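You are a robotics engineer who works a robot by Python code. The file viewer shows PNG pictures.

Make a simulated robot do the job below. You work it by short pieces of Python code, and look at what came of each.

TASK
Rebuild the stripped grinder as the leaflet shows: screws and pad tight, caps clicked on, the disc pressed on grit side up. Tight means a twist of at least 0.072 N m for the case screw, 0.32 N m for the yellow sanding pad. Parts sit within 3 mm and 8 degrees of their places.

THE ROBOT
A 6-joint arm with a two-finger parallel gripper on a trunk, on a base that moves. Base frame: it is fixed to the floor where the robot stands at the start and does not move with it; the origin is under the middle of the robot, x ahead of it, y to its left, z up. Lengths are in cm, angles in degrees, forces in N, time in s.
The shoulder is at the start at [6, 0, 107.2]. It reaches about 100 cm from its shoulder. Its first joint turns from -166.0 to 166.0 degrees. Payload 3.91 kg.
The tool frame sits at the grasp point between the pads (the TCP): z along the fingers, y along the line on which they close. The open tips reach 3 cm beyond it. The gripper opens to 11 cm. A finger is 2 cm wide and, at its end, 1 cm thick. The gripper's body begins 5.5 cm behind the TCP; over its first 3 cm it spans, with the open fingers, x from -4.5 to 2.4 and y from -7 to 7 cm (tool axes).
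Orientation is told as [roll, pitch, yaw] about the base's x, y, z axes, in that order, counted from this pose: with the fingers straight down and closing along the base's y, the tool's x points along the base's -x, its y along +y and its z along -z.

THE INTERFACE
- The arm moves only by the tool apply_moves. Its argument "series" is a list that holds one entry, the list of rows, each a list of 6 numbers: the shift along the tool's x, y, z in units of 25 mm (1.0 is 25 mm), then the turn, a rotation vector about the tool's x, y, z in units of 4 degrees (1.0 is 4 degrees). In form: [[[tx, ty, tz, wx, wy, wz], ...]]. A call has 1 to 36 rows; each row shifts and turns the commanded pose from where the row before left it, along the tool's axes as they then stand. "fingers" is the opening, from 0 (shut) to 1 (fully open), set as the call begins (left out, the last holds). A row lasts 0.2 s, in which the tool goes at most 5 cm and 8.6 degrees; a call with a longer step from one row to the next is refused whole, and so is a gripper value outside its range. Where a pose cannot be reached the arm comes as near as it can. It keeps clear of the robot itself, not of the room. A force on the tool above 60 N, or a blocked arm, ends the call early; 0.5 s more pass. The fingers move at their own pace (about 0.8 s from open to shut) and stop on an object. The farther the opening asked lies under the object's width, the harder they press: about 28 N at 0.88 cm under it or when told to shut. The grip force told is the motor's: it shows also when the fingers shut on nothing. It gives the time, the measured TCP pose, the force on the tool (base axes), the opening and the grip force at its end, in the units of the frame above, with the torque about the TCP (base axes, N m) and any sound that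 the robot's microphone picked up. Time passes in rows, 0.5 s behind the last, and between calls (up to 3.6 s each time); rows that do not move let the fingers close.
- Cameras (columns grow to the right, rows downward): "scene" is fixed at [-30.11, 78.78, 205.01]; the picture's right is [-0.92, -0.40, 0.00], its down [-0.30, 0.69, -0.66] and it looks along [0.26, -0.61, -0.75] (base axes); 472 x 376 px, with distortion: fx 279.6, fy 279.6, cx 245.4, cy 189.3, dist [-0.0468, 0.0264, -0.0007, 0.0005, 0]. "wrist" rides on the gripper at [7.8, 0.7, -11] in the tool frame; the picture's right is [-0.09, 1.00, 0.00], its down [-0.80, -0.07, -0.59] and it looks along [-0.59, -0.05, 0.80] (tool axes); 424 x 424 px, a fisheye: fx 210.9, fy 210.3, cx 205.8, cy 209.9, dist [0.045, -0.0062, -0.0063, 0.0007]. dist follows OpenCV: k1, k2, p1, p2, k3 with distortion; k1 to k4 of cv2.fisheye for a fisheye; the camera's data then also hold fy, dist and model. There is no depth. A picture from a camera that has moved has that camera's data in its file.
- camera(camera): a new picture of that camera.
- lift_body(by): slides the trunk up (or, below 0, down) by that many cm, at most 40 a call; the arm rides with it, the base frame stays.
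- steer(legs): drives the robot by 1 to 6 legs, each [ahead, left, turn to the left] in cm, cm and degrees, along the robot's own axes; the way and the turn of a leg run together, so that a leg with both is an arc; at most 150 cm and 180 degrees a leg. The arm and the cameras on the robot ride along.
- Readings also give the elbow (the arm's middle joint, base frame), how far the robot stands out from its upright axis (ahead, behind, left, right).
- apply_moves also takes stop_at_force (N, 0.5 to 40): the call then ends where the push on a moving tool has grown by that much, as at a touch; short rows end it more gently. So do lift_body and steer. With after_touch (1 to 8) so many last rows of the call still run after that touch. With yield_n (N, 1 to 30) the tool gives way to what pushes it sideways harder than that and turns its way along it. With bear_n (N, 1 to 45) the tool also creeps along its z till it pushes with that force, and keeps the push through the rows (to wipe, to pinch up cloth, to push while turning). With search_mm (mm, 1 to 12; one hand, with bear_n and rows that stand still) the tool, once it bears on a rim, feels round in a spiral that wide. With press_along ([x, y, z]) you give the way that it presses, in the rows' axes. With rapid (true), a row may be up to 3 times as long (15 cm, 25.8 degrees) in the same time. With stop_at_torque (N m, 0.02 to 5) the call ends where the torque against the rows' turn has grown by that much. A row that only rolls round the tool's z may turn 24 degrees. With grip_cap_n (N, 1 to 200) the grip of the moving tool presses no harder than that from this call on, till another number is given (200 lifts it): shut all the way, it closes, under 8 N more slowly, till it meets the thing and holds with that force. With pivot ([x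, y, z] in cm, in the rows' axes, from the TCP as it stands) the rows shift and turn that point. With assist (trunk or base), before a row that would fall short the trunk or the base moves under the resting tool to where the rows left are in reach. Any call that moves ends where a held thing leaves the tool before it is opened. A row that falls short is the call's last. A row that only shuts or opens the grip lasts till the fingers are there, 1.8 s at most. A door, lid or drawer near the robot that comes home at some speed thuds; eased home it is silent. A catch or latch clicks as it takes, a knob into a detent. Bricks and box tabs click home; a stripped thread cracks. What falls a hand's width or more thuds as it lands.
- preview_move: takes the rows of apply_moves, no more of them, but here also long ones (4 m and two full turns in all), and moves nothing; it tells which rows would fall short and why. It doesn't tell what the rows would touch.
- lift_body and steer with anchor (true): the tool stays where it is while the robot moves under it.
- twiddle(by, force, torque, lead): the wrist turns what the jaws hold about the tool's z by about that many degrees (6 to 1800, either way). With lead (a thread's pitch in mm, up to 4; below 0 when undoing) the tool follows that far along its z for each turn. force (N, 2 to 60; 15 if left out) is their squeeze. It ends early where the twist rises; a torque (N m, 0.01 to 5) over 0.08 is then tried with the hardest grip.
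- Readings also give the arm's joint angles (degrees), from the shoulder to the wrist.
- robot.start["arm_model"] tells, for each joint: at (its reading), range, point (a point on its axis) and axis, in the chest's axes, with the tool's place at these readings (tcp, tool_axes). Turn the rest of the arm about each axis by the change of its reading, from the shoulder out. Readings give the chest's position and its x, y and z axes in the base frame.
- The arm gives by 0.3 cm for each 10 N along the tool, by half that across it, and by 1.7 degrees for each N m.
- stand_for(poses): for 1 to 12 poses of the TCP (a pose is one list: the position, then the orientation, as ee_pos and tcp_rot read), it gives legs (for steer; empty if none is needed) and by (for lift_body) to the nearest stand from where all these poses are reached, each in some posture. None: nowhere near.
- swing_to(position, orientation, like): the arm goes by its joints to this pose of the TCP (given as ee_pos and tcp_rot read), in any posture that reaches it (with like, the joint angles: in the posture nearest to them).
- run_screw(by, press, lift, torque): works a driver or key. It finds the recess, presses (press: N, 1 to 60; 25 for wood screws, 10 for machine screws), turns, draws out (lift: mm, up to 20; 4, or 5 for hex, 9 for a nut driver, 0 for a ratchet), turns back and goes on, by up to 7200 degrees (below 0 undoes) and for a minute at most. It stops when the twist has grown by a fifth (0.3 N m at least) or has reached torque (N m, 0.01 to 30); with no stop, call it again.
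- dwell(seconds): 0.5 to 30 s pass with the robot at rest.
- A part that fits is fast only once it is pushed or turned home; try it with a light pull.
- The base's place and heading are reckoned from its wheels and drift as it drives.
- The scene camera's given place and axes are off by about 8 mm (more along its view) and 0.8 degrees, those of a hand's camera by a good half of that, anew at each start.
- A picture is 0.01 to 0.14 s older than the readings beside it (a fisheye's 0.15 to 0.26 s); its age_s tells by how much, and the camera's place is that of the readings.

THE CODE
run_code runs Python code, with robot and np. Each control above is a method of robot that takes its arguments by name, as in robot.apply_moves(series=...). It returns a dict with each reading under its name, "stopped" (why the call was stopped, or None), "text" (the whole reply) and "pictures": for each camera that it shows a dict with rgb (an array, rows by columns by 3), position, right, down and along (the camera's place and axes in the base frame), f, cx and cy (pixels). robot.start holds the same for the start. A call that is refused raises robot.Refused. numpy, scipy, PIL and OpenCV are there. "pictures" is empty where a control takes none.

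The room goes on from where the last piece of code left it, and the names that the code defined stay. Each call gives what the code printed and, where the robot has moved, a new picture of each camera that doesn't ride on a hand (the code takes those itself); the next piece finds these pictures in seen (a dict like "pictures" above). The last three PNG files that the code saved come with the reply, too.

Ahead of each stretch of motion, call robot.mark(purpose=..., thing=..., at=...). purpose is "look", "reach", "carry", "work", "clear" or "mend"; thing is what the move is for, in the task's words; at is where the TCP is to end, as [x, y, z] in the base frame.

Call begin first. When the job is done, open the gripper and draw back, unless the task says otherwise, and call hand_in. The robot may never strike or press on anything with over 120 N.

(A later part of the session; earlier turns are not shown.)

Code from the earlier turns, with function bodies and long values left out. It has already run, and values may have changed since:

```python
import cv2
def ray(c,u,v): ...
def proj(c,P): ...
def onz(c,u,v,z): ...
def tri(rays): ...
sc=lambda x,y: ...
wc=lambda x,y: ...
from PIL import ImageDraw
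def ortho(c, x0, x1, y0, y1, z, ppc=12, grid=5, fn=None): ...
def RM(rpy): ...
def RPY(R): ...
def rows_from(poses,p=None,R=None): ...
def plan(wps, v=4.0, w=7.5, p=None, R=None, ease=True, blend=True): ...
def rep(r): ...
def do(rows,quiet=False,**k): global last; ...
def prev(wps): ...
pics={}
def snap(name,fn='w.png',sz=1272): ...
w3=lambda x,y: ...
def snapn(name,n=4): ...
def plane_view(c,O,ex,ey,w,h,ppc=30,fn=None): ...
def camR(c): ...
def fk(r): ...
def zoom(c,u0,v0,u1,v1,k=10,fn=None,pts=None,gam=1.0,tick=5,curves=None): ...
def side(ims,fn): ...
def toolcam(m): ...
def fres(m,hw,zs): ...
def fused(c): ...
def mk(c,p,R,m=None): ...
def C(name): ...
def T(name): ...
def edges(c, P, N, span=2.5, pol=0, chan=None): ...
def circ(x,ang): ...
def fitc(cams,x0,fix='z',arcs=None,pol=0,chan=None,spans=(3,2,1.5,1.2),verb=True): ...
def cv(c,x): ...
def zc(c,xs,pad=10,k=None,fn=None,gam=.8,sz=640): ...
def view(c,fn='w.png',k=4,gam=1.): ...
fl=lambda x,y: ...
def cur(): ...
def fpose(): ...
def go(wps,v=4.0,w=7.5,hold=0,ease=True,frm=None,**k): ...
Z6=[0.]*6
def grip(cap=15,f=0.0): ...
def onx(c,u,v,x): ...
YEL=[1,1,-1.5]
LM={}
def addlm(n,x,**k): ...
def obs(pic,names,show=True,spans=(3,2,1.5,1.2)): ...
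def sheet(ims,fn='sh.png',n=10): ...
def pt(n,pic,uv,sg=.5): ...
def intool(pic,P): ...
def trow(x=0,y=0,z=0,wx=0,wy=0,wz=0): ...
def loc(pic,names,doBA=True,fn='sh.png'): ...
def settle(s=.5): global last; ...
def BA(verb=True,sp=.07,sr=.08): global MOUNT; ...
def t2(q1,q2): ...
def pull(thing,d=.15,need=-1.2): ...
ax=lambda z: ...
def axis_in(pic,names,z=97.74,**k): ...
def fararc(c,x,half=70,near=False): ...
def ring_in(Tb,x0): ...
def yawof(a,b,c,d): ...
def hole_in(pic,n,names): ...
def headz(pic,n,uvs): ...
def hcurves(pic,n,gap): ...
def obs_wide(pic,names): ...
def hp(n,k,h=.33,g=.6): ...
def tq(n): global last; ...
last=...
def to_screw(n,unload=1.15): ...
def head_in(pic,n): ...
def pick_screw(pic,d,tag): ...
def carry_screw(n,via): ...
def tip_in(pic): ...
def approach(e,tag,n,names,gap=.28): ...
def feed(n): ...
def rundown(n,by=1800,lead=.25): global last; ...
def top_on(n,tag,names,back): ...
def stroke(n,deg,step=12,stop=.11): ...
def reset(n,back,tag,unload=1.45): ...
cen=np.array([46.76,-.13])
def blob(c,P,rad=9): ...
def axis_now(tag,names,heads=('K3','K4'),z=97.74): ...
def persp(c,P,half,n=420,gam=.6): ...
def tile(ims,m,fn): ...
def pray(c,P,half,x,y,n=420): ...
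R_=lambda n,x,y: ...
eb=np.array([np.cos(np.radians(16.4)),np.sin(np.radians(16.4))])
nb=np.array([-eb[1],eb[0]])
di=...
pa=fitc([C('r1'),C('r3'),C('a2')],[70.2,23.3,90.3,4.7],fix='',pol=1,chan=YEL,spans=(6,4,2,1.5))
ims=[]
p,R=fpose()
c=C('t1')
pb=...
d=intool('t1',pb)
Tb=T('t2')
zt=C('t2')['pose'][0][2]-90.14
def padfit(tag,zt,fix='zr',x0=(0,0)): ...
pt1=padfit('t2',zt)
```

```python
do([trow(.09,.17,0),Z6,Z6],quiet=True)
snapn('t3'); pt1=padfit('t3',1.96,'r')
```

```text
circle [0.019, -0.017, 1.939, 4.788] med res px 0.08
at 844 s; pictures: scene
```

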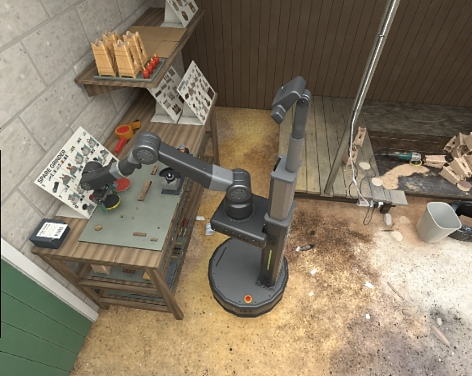

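```python
r=grip(20)
snapn('t4'); pt1=padfit('t4',1.94,'r')
robot.mark(purpose='carry',thing='sanding pad',at=[cen[0],cen[1],103.7])
r=do([trow(0,0,-.4),trow(0,0,-.8),trow(0,0,-1.3)],stop_at_force=8)
if not r['stopped']:
    p=cur()[0]
    go([((68,21.5,100.5),(0,0,16.4)),((57,10.5,105),(0,0,16.4)),((cen[0]+.6,cen[1]+.6,104.9),(0,0,16.4)),((cen[0],cen[1],103.8),(0,0,16.4))],v=3.2,hold=2)
    snapn('t5'); view(pics['t5'],gam=.7); d=axis_now('t5',['capN','capF'],heads=()); pt2=padfit('t5',1.94,'r')
```

```text
t 845.1 pos [69.95, 23.48, 92.05] rot [-0.2, -0.1, 16.2] F [1.3, 0.3, 0.1] T [-0.01, -0.03, -0.02] open 9.91 grip 19.0 | stopped: None
   J [-25.8, 63.1, 0.0, 49.5, -0.4, 67.3, 9.7] chest [0.22, 0.09, 107.14] ['mean force: [0.16, -0.08, 0.1]', "joints allow a turn about the tool's z of: [160.0, -180.0]"]
circle [0.101, 0.001, 1.942, 4.788] med res px 0.10
t 846.6 pos [70.04, 23.46, 94.54] rot [-0.2, -0.1, 16.2] F [-0.4, 0.7, -0.8] T [-0.01, 0.0, 0.02] open 9.9 grip 18.5 | stopped: None
   J [-25.7, 61.5, 0.0, 48.3, -0.3, 70.0, 9.6] chest [0.22, 0.09, 107.14] ["joints allow a turn about the tool's z of: [160.0, -180.0]"]
t 850.5 pos [46.68, -0.19, 103.84] rot [0.1, 0.1, 16.7] F [0.1, 0.2, -0.4] T [0.0, 0.01, -0.01] open 9.9 grip 18.6 | stopped: None
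   J [-8.7, 23.9, 0.0, 99.8, 0.2, 56.2, -8.1] chest [0.11, 0.05, 107.14] ['mean force: [-0.17, -0.38, -0.88]', "joints allow a turn about the tool's z of: [180.0, -160.0]"]
mount [-0.09  0.21 -0.36  0.16 -0.27  0.13] rms 0.5
t5 pose [ 46.58  -0.28 103.81] [ 0.11  0.07 16.62] {'capN': 0.1, 'capF': 0.1}
axis in tool [-0.22  0.08  6.07] at boss [-0.23  0.08  8.51] heads off []
circle [0.101, 0.002, 1.94, 4.788] med res px 0.09
at 851 s; pictures: scene, w.png, sh.png
```

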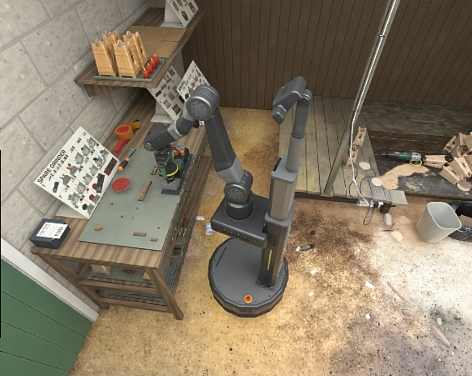

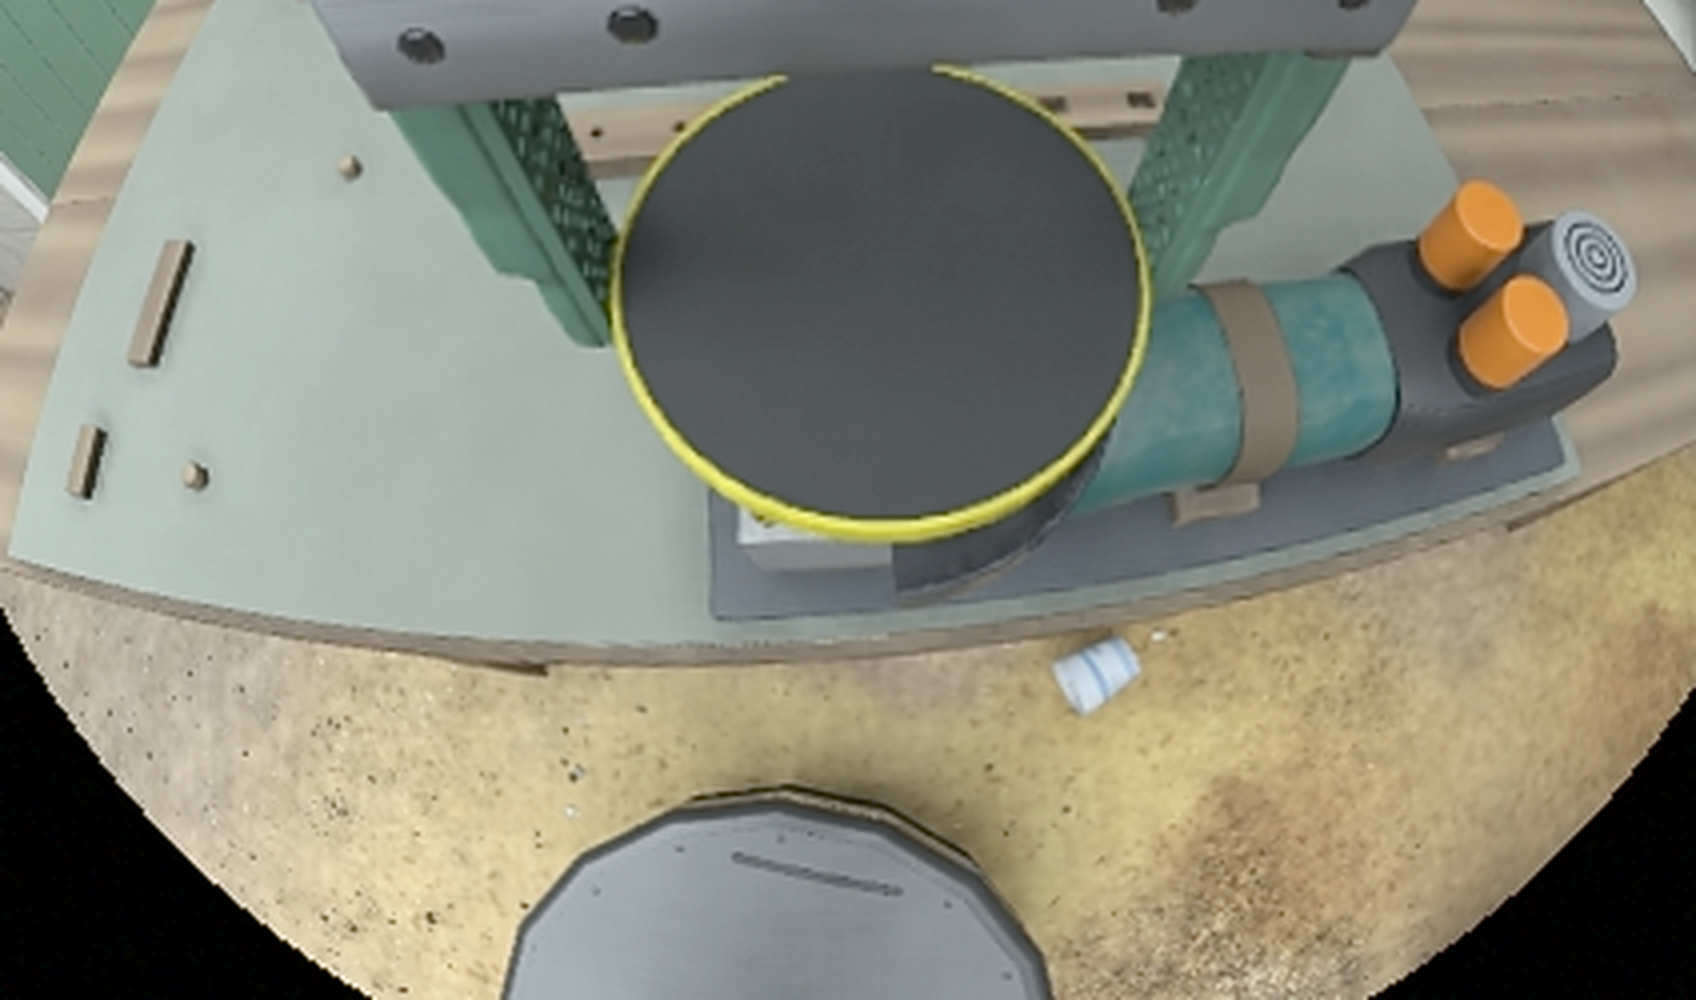

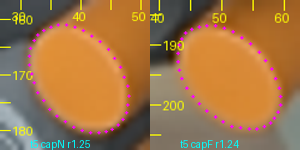

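```python
def corner(tag,P0=None):
    c=C(tag); zc_=93.75; P0=np.array([*(cen-3.72*eb+3.72*nb),zc_]) if P0 is None else P0
    out=[]
    for dirn,al in ((-eb,-nb),(nb,eb)):
        offs=[]
        for t in ((.25,.5,.75,1.0) if dirn is not nb else (.2,.3,.4,.5,.6)):
            s=np.arange(-.4,.4,.01); Q=P0+np.c_[(t*al)[None]+s[:,None]*dirn,0*s]
            uv=proj(c,Q).astype(np.float32); g=cv2.remap(c['rgb'].astype(np.float32).mean(-1),uv[None,:,0],uv[None,:,1],cv2.INTER_CUBIC)[0]
            dg=-np.gradient(g); i=np.argmax(dg); w=np.clip(dg-.5*dg[i],0,None)*(abs(np.arange(len(s))-i)<14); offs.append((w*s).sum()/w.sum())
        out.append(np.median(offs))
    return np.array(out)
for t in ('p3','p4','p6','p7','q3','q4','q5','s3','s4','s5','t5'):
    c=C(t); o=onz(c,*blob(c,[*LM['K4']['x'][:2],93.92]),93.92)[:2]-LM['K4']['x'][:2]-[.02,.055]
    k_=corner(t); print(t,k_.round(2),'less head',(k_-[-o@eb,o@nb]).round(2))
zoom(pics['t5'],215,95,255,130,16,'z.png',gam=1,pts=[proj(C('t5'),[*(cen-3.72*eb+3.72*nb),93.75])])
```

```text
p3 [-0.03  0.01] less head [-0.03 -0.  ]
p4 [-0.04 -0.11] less head [-0.04 -0.02]
p6 [-0.03 -0.1 ] less head [-0.02 -0.04]
p7 [-0.07 -0.12] less head [-0.03 -0.03]
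q3 [-0.05 -0.06] less head [-0.01 -0.02]
q4 [-0.03 -0.09] less head [-0.02 -0.05]
q5 [-0.05 -0.07] less head [-0.03 -0.05]
s3 [-0.02 -0.01] less head [-0.01 -0.05]
s4 [-0.03 -0.11] less head [-0.02 -0.08]
s5 [-0.01  0.03] less head [-0.02 -0.02]
t5 [-0.04 -0.08] less head [-0.01 -0.01]
at 851 s; pictures: z.png
```

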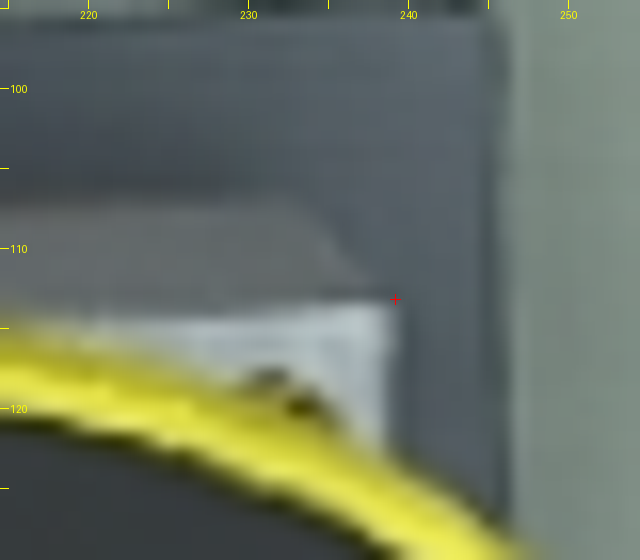

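```python
def axis_pad(tag,z=97.74):
    d=axis_now(tag,['capN','capF'],heads=(),z=z); k_=corner(tag)-[-.025,-.035]; d[:2]+=k_; print('corner corr',k_.round(2),'axis',d); return d
do([trow(-.29,.03,.3),trow(0,0,.25),Z6,Z6],quiet=True)
snapn('t6'); d=axis_pad('t6'); print(d-[.1,0,5.18])
```

```text
mount [-0.09  0.21 -0.36  0.16 -0.27  0.13] rms 0.5
t6 pose [ 46.88  -0.02 103.19] [ 0.08  0.08 16.65] {'capN': 0.0, 'capF': 0.1}
axis in tool [ 0.14 -0.08  5.45] at boss [ 0.13 -0.09  7.89] heads off []
corner corr [0.01 0.1 ] axis [0.15 0.02 5.45]
[0.05 0.02 0.27]
at 852 s; pictures: scene, sh.png
```

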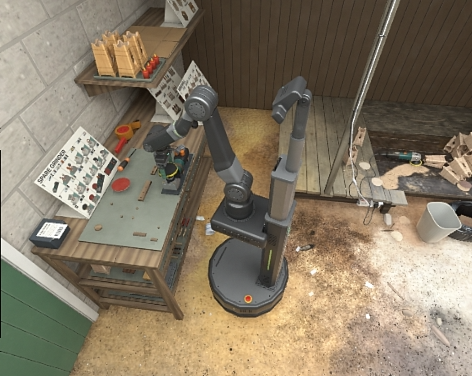

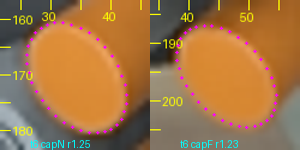

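```python
robot.mark(purpose='carry',thing='sanding pad',at=[cen[0],cen[1],102.3])
r=do([trow(.02,0,.12)]+[trow(0,0,.14)]*12,stop_at_force=3)
snapn('t7'); d=axis_pad('t7'); pt2=padfit('t7',1.94,'r'); print(d-[pt2[0],pt2[1],pt2[2]+3.24]); view(pics['t7'],gam=.7)
```

```text
t 853.5 pos [46.77, -0.13, 102.45] rot [0.1, 0.1, 16.7] F [0.4, 0.6, -1.7] T [-0.02, 0.0, -0.02] open 9.9 grip 18.2 | stopped: stopped in row 7: the force on the tool changed by as much as was asked; the commanded pose now lies on the row's line, as far along as the tool got
   J [-8.9, 25.6, 0.0, 100.4, 0.2, 53.9, -7.9] chest [0.11, 0.07, 107.14] ["joints allow a turn about the tool's z of: [180.0, -160.0]", "stopped in row 7: the force on the tool changed by as much as was asked; the commanded pose now lies on the row's line, as far along as the tool got"]
mount [-0.09  0.21 -0.36  0.16 -0.27  0.13] rms 0.49
t7 pose [ 46.86  -0.07 102.33] [ 0.17  0.07 16.66] {'capN': 0.0, 'capF': 0.0}
axis in tool [ 0.11 -0.05  4.59] at boss [ 0.1  -0.05  7.03] heads off []
corner corr [-0.   -0.01] axis [ 0.11 -0.06  4.59]
circle [0.106, 0.0, 1.95, 4.788] med res px 0.10
[ 0.   -0.06 -0.6 ]
at 854 s; pictures: scene, sh.png, w.png
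```

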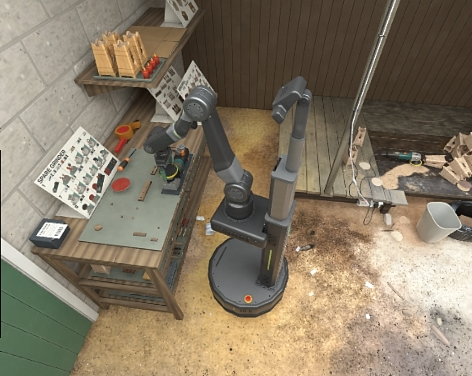

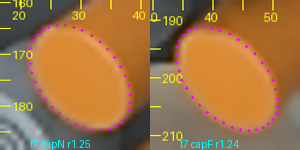

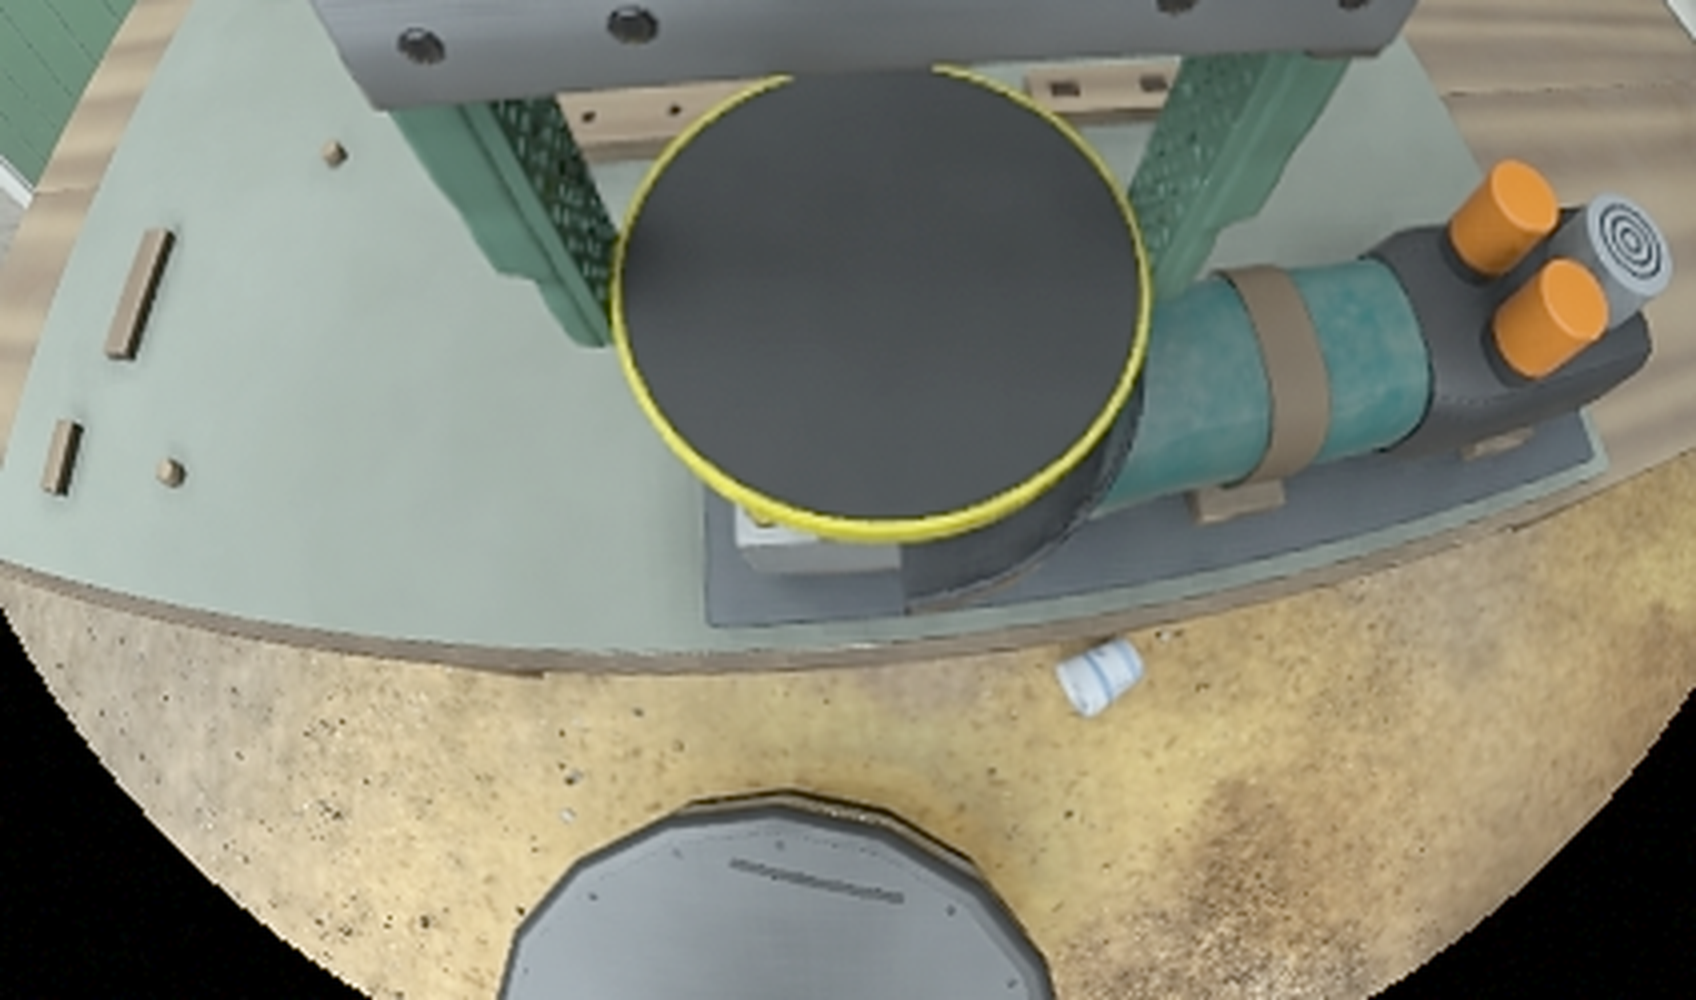

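```python
robot.mark(purpose='work',thing='sanding pad',at=[cen[0],cen[1],102.2])
r=do([Z6,trow(wz=4)]+[trow(wz=8.1)]*21,bear_n=4,stop_at_torque=0.42,pivot=[.1,0,0])
snapn('t8'); view(pics['t8'],gam=.7); pt2=padfit('t8',1.94,'r'); print(C('t8')['pose'][0])
```

```text
t 858.5 pos [46.57, -0.17, 102.2] rot [0.2, -0.1, -157.4] F [-2.3, -0.4, 0.8] T [-0.02, 0.01, 0.05] open 9.9 grip 18.6 | stopped: None
   J [-9.1, 25.5, 0.0, 100.9, -0.2, 53.6, 166.5] chest [0.07, 0.05, 107.13] ["joints allow a turn about the tool's z of: [0.0, -340.0]"]
circle [0.104, -0.003, 1.947, 4.788] med res px 0.11
[ 46.65  -0.07 102.19]
at 859 s; pictures: scene, w.png
```

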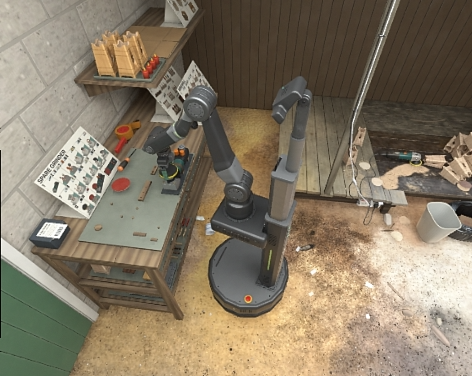

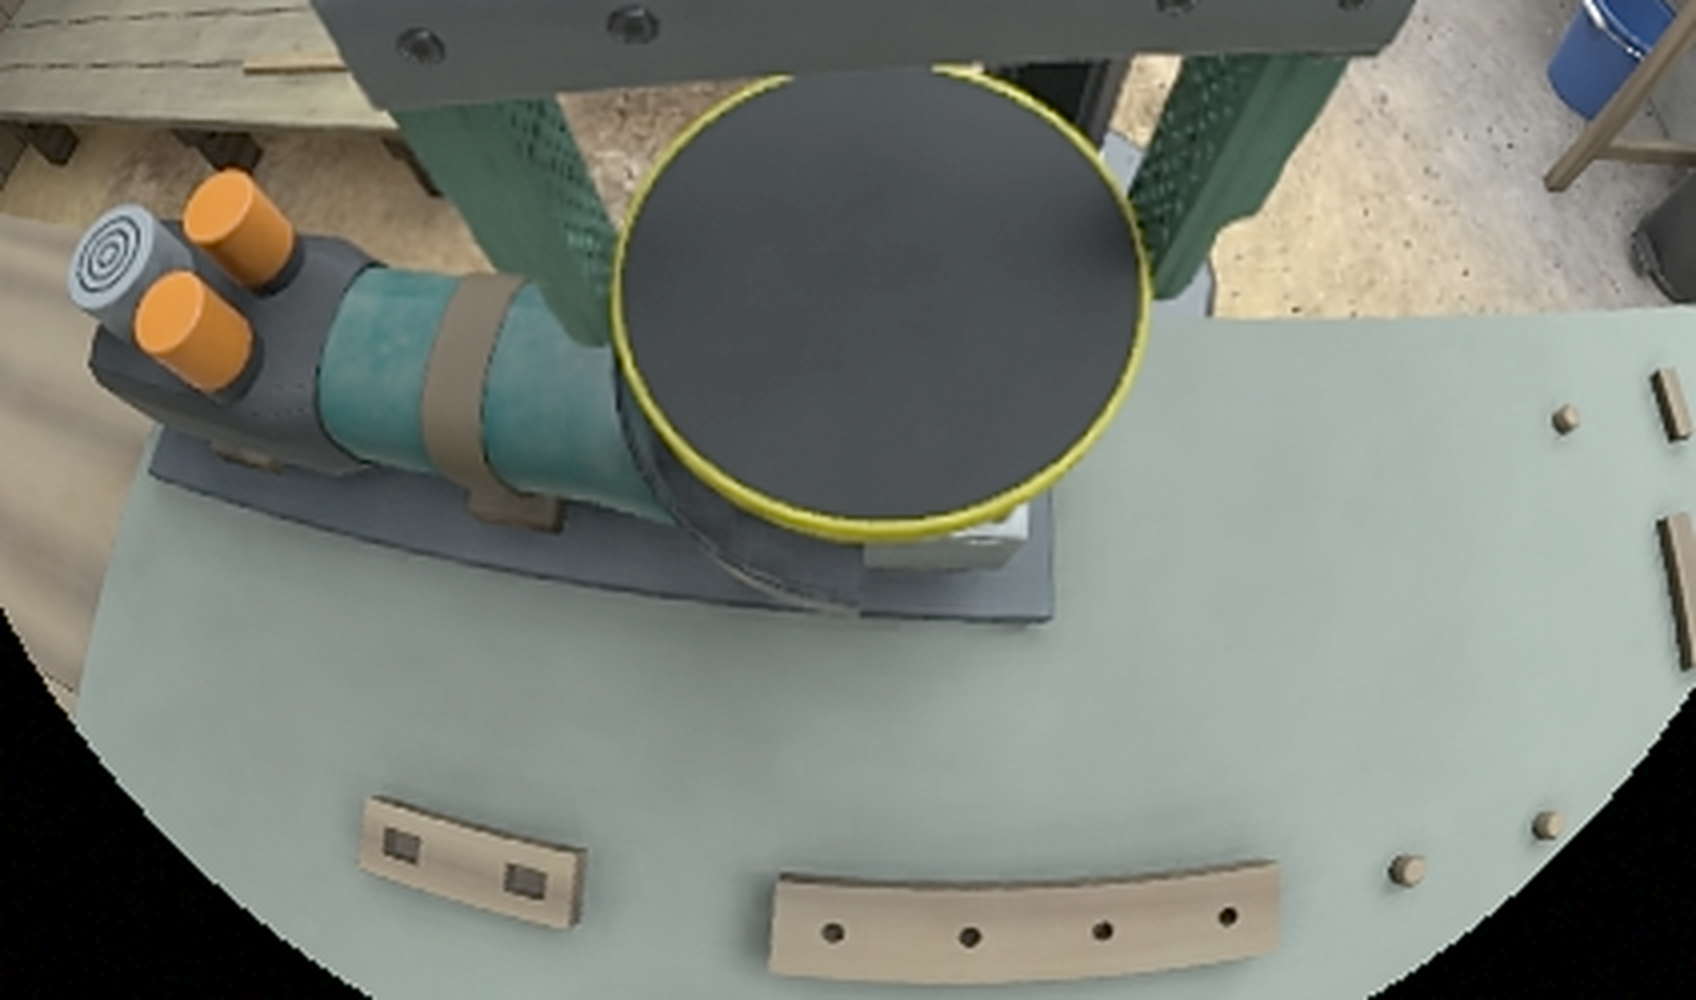

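```python
r=do([Z6,trow(.08,0,0)]+[trow(wz=-23.2)]*14+[Z6,Z6],fingers=1.0)
snapn('t9'); view(pics['t9'],gam=.7); pt2=padfit('t9',1.94,'r'); print(C('t9')['pose'][0])
```

```text
t 862.7 pos [46.84, -0.25, 102.11] rot [-0.2, -0.1, 167.4] F [0.3, -0.4, -0.1] T [-0.01, 0.0, 0.02] open 11.01 grip 0.1 | stopped: None
   J [-8.8, 25.8, 0.0, 100.7, 0.3, 53.5, -158.8] chest [0.1, 0.05, 107.14] ['mean force: [0.06, 0.13, 0.02]', "joints allow a turn about the tool's z of: [330.0, -10.0]"]
circle [-0.067, -0.063, 1.821, 4.788] med res px 0.07
[ 46.88  -0.2  102.1 ]
at 863 s; pictures: scene, w.png
```

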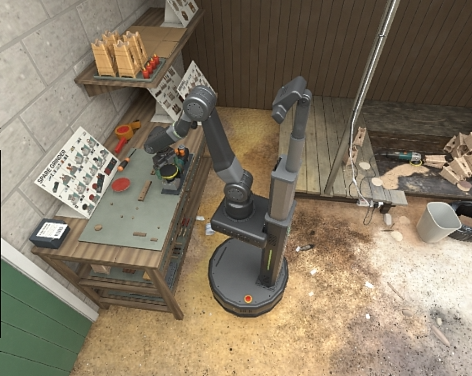

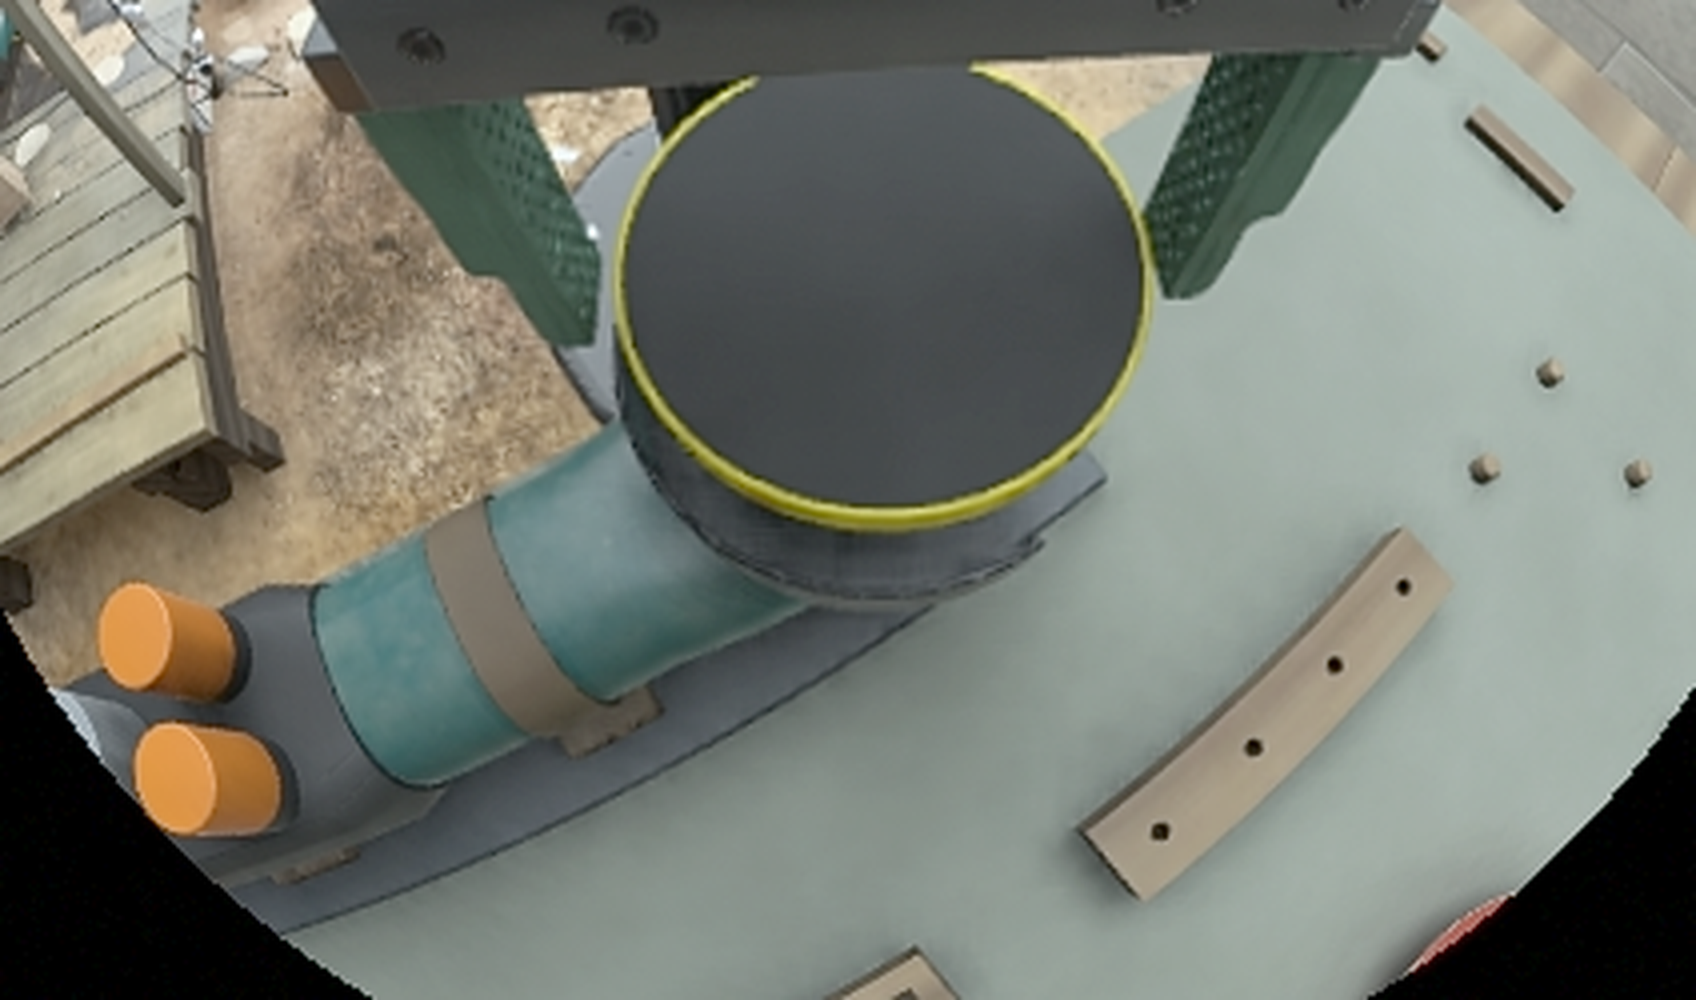

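```python
def pad_stroke(off,deg=324,stop=.16):
    do([trow(off[0]*.7,off[1]*.7,0),Z6,Z6,Z6],fingers=0,grip_cap_n=15,quiet=True)
    if last['opening']>10.1: do([Z6],quiet=True)
    print('grip',last['opening'],last['grasp_force'],last['wrist_force'],last['ft_torque'])
    return do([trow(wz=deg/36)]*36,bear_n=3,stop_at_torque=stop)
r=pad_stroke(pt2)
snapn('t10'); pt2=padfit('t10',1.85,'r'); print(C('t10')['pose'][0], 'pad top',C('t10')['pose'][0][2]-pt2[2])
```

```text
grip 9.95 13.3 [1.2, 0.8, 1.0] [0.22, 0.04, -0.03]
t 871.9 pos [46.64, -0.06, 102.01] rot [-0.2, 0.3, -156.5] F [1.2, 0.9, 1.3] T [-0.01, 0.0, 0.11] open 9.95 grip 12.8 | stopped: None
   J [-8.8, 25.8, 0.0, 100.9, 0.4, 53.1, 165.1] chest [0.11, 0.07, 107.13] ["joints allow a turn about the tool's z of: [0.0, -330.0]"]
circle [0.017, 0.001, 1.834, 4.788] med res px 0.06
[ 46.73  -0.06 101.95] pad top 100.11330768081594
at 872 s; pictures: scene
```

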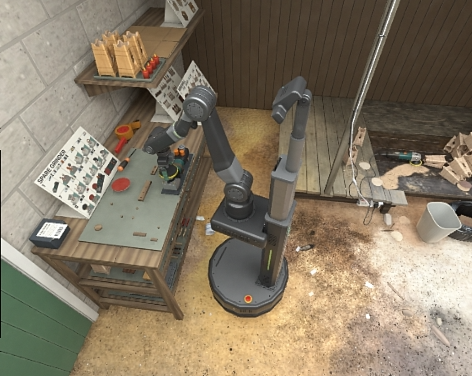

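```python
def pad_back(tag,back=324):
    m=int(np.ceil(back/23.5))
    r=do([Z6]+[trow(wz=-back/m)]*m+[Z6,Z6],fingers=1.0,quiet=True)
    snapn(tag); p_=padfit(tag,1.85,'r'); print('pad top',round(C(tag)['pose'][0][2]-p_[2],2),last['joint angles'][-1],last['ft_torque']); return p_
pt2=pad_back('t11')
r=pad_stroke(pt2,stop=.2)
snapn('t12'); pt2=padfit('t12',1.85,'r'); print('pad top',C('t12')['pose'][0][2]-pt2[2])
```

```text
circle [0.041, 0.036, 1.784, 4.788] med res px 0.09
pad top 100.14 -158.0 [-0.02, 0.03, 0.0]
grip 9.92 12.7 [0.2, 1.2, -0.6] [0.0, 0.01, 0.0]
t 885.5 pos [46.66, -0.18, 101.71] rot [0.0, 0.2, -156.6] F [0.1, 1.6, 0.4] T [0.04, 0.03, 0.04] open 9.92 grip 12.8 | stopped: None
   J [-9.0, 26.0, 0.0, 101.2, -0.1, 52.5, 165.8] chest [0.1, 0.07, 107.14] ["joints allow a turn about the tool's z of: [0.0, -330.0]"]
circle [0.041, 0.001, 1.703, 4.788] med res px 0.09
pad top 99.98949869104628
at 886 s; pictures: scene
```

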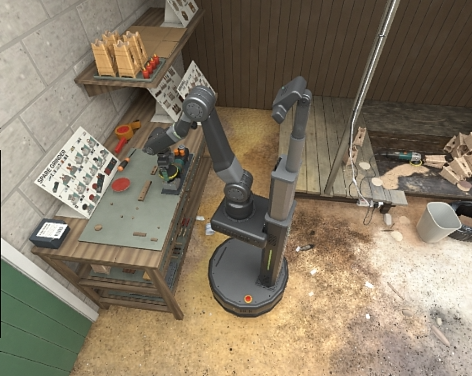

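```python
for i in range(3):
    pt2=pad_back('u%d'%(2*i))
    r=pad_stroke(pt2,stop=.2)
    snapn('u%d'%(2*i+1)); pt2=padfit('u%d'%(2*i+1),1.7,'r'); print('pad top',C('u%d'%(2*i+1))['pose'][0][2]-pt2[2])
    if r['stopped'] or abs(r['ft_torque'][2])>.15: break
```

```text
circle [0.098, -0.081, 1.679, 4.788] med res px 0.07
pad top 100.04 -158.3 [0.04, 0.01, -0.01]
grip 9.89 13.4 [-0.2, 1.2, 0.6] [-0.01, -0.02, -0.01]
t 898.8 pos [46.78, -0.11, 101.58] rot [0.0, -0.1, -157.1] F [0.5, 0.6, 1.8] T [-0.01, -0.03, 0.08] open 9.89 grip 12.8 | stopped: None
   J [-9.0, 26.4, 0.0, 101.1, 0.0, 52.4, 166.0] chest [0.11, 0.07, 107.14] ["joints allow a turn about the tool's z of: [0.0, -330.0]"]
circle [-0.004, 0.001, 1.642, 4.788] med res px 0.09
pad top 99.86015797696464
circle [-0.028, -0.03, 1.575, 4.788] med res px 0.07
pad top 99.84 -158.5 [-0.01, 0.01, -0.02]
grip 9.96 13.1 [1.8, -1.9, 1.9] [0.02, 0.01, 0.02]
t 911.3 pos [46.82, -0.08, 101.21] rot [0.0, 0.1, -109.2] F [0.6, 1.5, 1.2] T [0.03, -0.05, -0.31] open 9.96 grip 13.3 | stopped: stopped in row 33: the torque grew by the amount asked; the commanded pose is now the measured one
   J [-9.0, 26.6, 0.0, 101.2, 0.0, 52.2, 118.3] chest [0.1, 0.07, 107.14] ["joints allow a turn about the tool's z of: [50.0, -290.0]", 'stopped in row 33: the torque grew by the amount asked; the commanded pose is now the measured one']
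circle [-0.035, -0.002, 1.602, 4.788] med res px 0.08
pad top 99.6547176184027
at 911 s; pictures: scene
```

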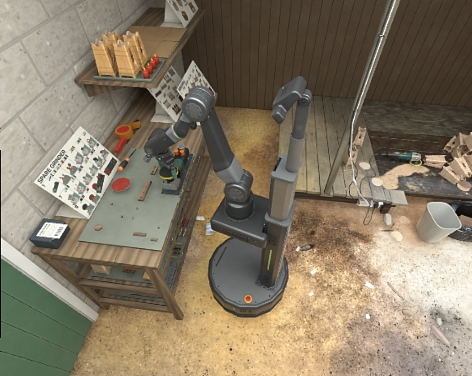

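```python
r=do([trow(wz=.6)]*3,fingers=0,grip_cap_n=20)
for i in range(8):
    if r['ft_torque'][2]>=.42: break
    r=do([trow(wz=.6)]*2)
print(r['ft_torque'], r.get('sound'))
```

```text
t 912.1 pos [46.82, -0.08, 101.21] rot [0.1, 0.0, -109.7] F [1.4, 0.8, 1.8] T [0.0, -0.04, 0.37] open 9.91 grip 16.7 | stopped: None
   J [-9.0, 26.6, 0.0, 101.2, 0.0, 52.1, 118.7] chest [0.11, 0.06, 107.14] ["joints allow a turn about the tool's z of: [50.0, -290.0]"]
t 912.7 pos [46.82, -0.08, 101.21] rot [-0.1, -0.1, -110.9] F [0.1, 0.7, -0.3] T [0.02, -0.05, 0.35] open 9.91 grip 16.5 | stopped: None
   J [-9.0, 26.6, 0.0, 101.2, 0.0, 52.1, 119.9] chest [0.12, 0.06, 107.13] ["joints allow a turn about the tool's z of: [50.0, -290.0]"]
t 913.4 pos [46.82, -0.08, 101.21] rot [0.0, 0.0, -112.1] F [0.1, 1.2, 1.7] T [0.01, 0.01, 0.37] open 9.91 grip 17.0 | stopped: None
   J [-9.0, 26.6, 0.0, 101.2, 0.0, 52.1, 121.1] chest [0.1, 0.06, 107.14] ["joints allow a turn about the tool's z of: [50.0, -290.0]"]
t 914.0 pos [46.82, -0.08, 101.21] rot [0.0, 0.1, -113.2] F [0.0, 0.9, -0.5] T [0.01, -0.03, 0.44] open 9.91 grip 16.4 | stopped: None
   J [-9.0, 26.6, 0.0, 101.2, 0.0, 52.1, 122.2] chest [0.12, 0.06, 107.13] ["joints allow a turn about the tool's z of: [50.0, -290.0]"]
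[0.01, -0.03, 0.44] None
at 914 s; pictures: scene
```

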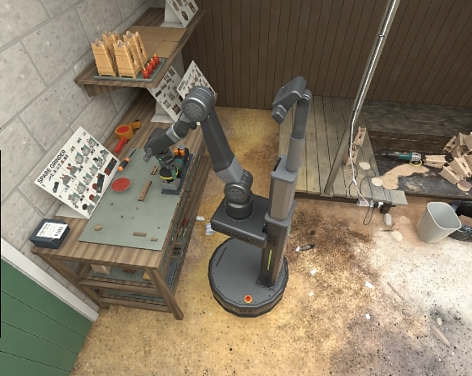

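```python
for i in range(3):
    r=do([trow(wz=.7)]*2)
    if r['ft_torque'][2]>=.48: break
print(r['text'])
```

```text
t 914.5 pos [46.82, -0.08, 101.21] rot [0.0, 0.1, -114.5] F [0.1, 0.0, 0.3] T [0.02, -0.03, 0.43] open 9.91 grip 16.2 | stopped: None
   J [-9.0, 26.6, 0.0, 101.2, 0.0, 52.1, 123.5] chest [0.12, 0.06, 107.13] ["joints allow a turn about the tool's z of: [40.0, -290.0]"]
t 915.1 pos [46.82, -0.08, 101.2] rot [0.0, 0.1, -115.9] F [0.3, 0.7, -0.1] T [0.01, -0.04, 0.45] open 9.91 grip 16.0 | stopped: None
   J [-9.0, 26.6, 0.0, 101.2, 0.0, 52.1, 124.9] chest [0.12, 0.06, 107.14] ["joints allow a turn about the tool's z of: [40.0, -290.0]"]
t 915.7 pos [46.82, -0.08, 101.2] rot [0.0, 0.0, -117.2] F [-0.2, 1.2, -0.5] T [0.01, 0.01, 0.47] open 9.91 grip 16.2 | stopped: None
   J [-9.0, 26.6, 0.0, 101.2, 0.0, 52.1, 126.2] chest [0.12, 0.06, 107.14] ["joints allow a turn about the tool's z of: [40.0, -300.0]"]
t: 915.7
ee_pos: [46.82, -0.08, 101.2]
tcp_rot: [0.0, 0.0, -117.2]
wrist_force: [-0.2, 1.2, -0.5]
ft_torque: [0.01, 0.01, 0.47]
opening: 9.91
grasp_force: 16.2
joint angles: [-9.0, 26.6, 0.0, 101.2, 0.0, 52.1, 126.2]
elbow: [20.57, 2.3, 147.81]
joints allow a turn about the tool's z of: [40.0, -300.0]
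trunk travel left (down, up): [-48.7, 5.3]
robot x, y, heading: [0.15, 0.38, 0.1]
stands out: [53.3, 28.0, 28.0, 28.0]
chest position: [0.12, 0.06, 107.14]
chest axes: [[1.0, 0.0, -0.0009], [0.0, 1.0, -0.0002], [0.0009, 0.0002, 1.0]]
at 916 s; pictures: scene
```

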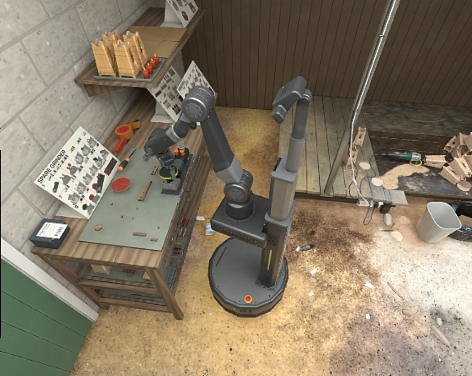

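```python
robot.mark(purpose='clear',thing='sanding pad',at=[cen[0],cen[1],104])
do([Z6,trow(0,0,-1.0),trow(0,0,-1.9)],fingers=1.0,quiet=True)
robot.mark(purpose='reach',thing='sanding disc',at=[di[0],di[1],93.4])
p,R=cur()
go([((50,1.2,105),(0,0,-100)),((61,6,104),(0,0,-42)),((71.5,10,98.5),(0,0,8)),((di[0],di[1],93.5),(0,0,16.4))],v=3.5,hold=2,frm=(np.array([46.8,-.1,104.1]),R))
snapn('v1'); view(pics['v1'],gam=.8); c=C('v1')
RED=[1,-1,0]
di2=fitc([C('r1'),C('p1'),C('a2'),C('t1'),c],di,fix='',pol=-1,chan=RED,arcs=[[(0,200)],[(100,290)],[(0,360)],[(150,380)],[(0,360)]],spans=(4,2,1.5))
Tb=T('v1'); d=intool('v1',di2); dt=fitc(Tb,[*d,di2[3]],fix='zr',pol=-1,chan=RED,spans=(4,2,1.5)); fitc(Tb,dt,fix='r',pol=-1,chan=RED,spans=(2,1.5))
zc(Tb,[dt],pad=10,fn='z.png',sz=800); print(d)
side([zoom(pics['p1'],308,160,350,200,16,gam=.8,curves=[cv(C('p1'),[di2[0],di2[1],di2[2]-.2,di2[3]])]),zoom(pics['t1'],85,125,130,175,13,gam=.8,curves=[cv(C('t1'),[di2[0],di2[1],di2[2]-.2,di2[3]])])],'z2.png')
```

```text
t 921.8 pos [73.56, 10.98, 93.53] rot [0.0, 0.2, 16.4] F [0.6, 0.2, -0.8] T [0.02, -0.01, -0.02] open 11.0 grip 0.0 | stopped: None
   J [-14.6, 62.7, 0.0, 47.6, 0.0, 69.9, -1.8] chest [0.23, 0.01, 107.13] ['mean force: [-0.08, -0.02, -0.12]', "joints allow a turn about the tool's z of: [170.0, -170.0]"]
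circle [73.512, 10.861, 88.783, 4.954] med res px 0.25
circle [-0.008, 0.039, 4.706, 4.954] med res px 0.14
circle [-0.023, 0.038, 4.755, 4.954] med res px 0.07
[ 0.07 -0.01  4.71]
at 922 s; pictures: scene, w.png, z.png, z2.png
```

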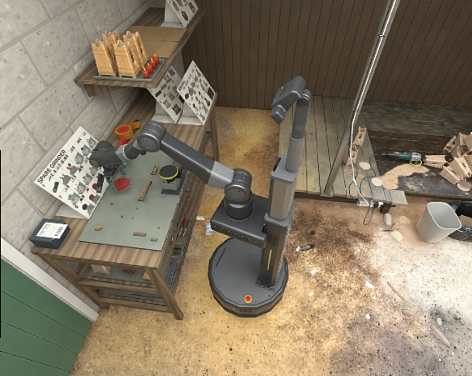

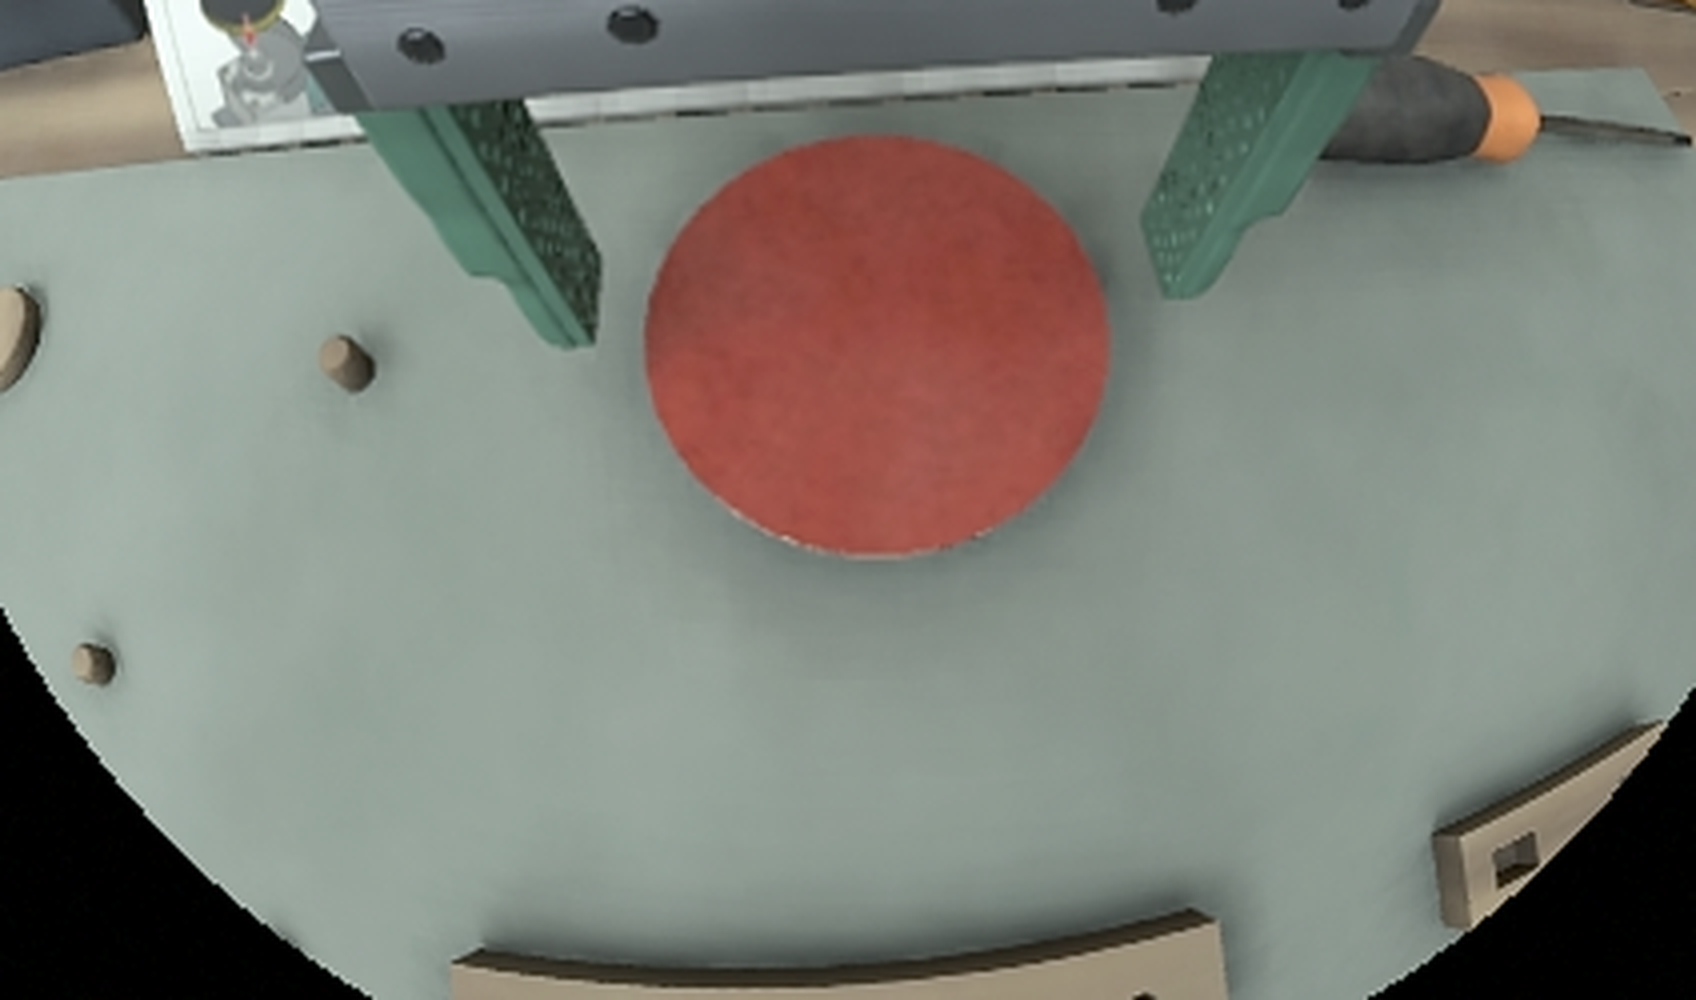

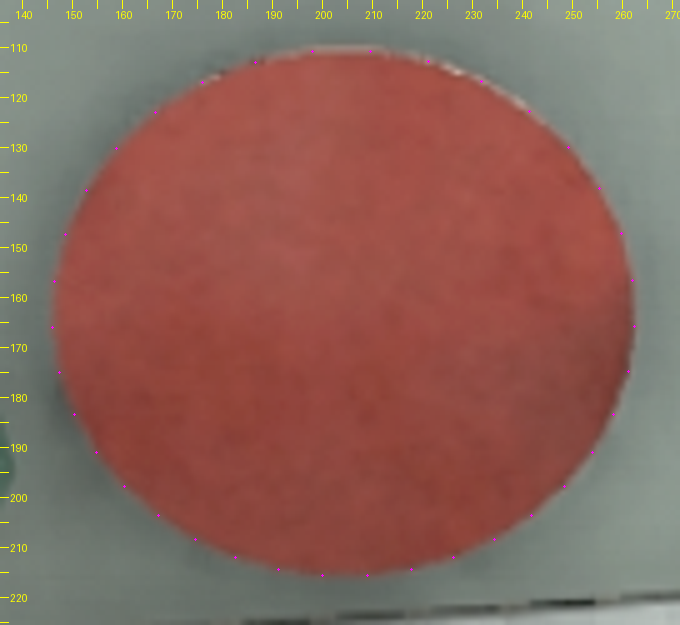

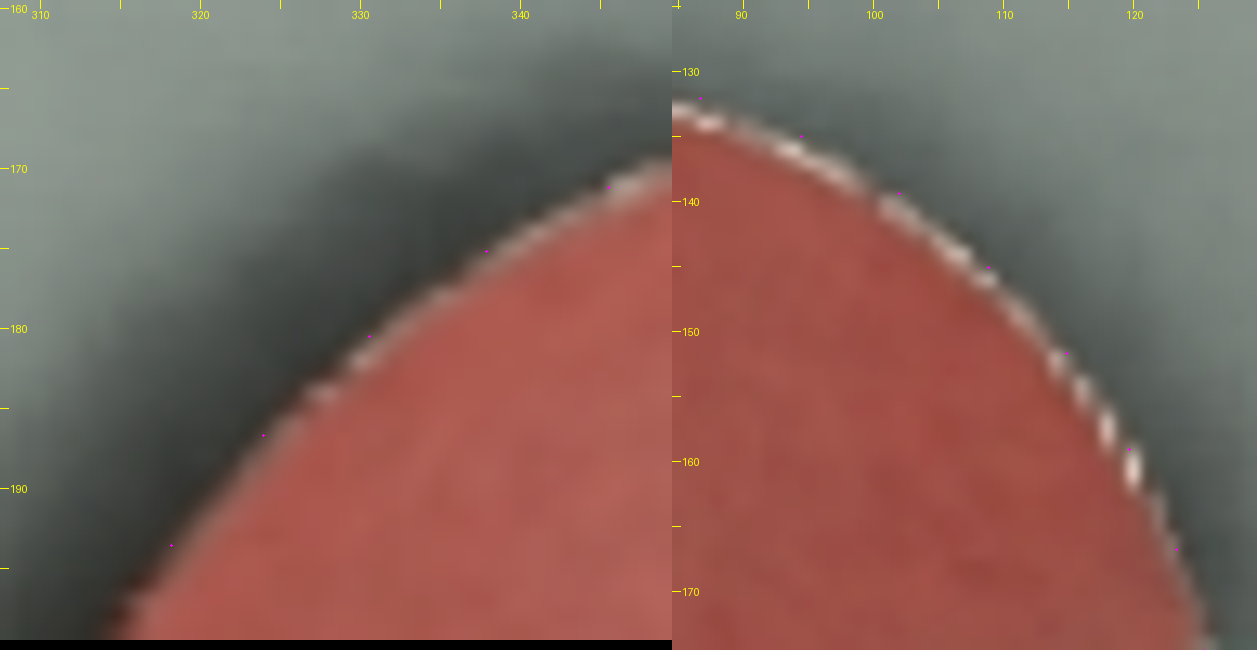

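```python
robot.mark(purpose='reach',thing='sanding disc',at=[di2[0],di2[1],91.55])
r=do([trow(-.02,.03,.8),trow(0,0,.7),trow(0,0,.45),Z6,Z6])
def discfit(tag,zt,fix='r',x0=(0,0)):
    return fitc(T(tag),[x0[0],x0[1],zt,4.954],fix=fix,pol=-1,chan=RED,arcs=[(-65,65),(115,245)],spans=(4,2,1.5))
snapn('v2'); dt=discfit('v2',2.8); view(pics['v2'],gam=.8); print(C('v2')['pose'][0])
```

```text
t 922.9 pos [73.45, 10.85, 91.64] rot [0.0, 0.2, 16.4] F [-0.2, -0.3, -0.2] T [-0.01, 0.0, 0.01] open 11.0 grip 0.1 | stopped: None
   J [-14.6, 64.1, 0.0, 48.0, 0.0, 68.0, -1.7] chest [0.24, 0.01, 107.13] ['mean force: [-0.07, -0.13, -0.29]', "joints allow a turn about the tool's z of: [170.0, -170.0]"]
circle [0.022, 0.081, 2.814, 4.954] med res px 0.06
[73.55 10.86 91.62]
at 923 s; pictures: scene, w.png
```

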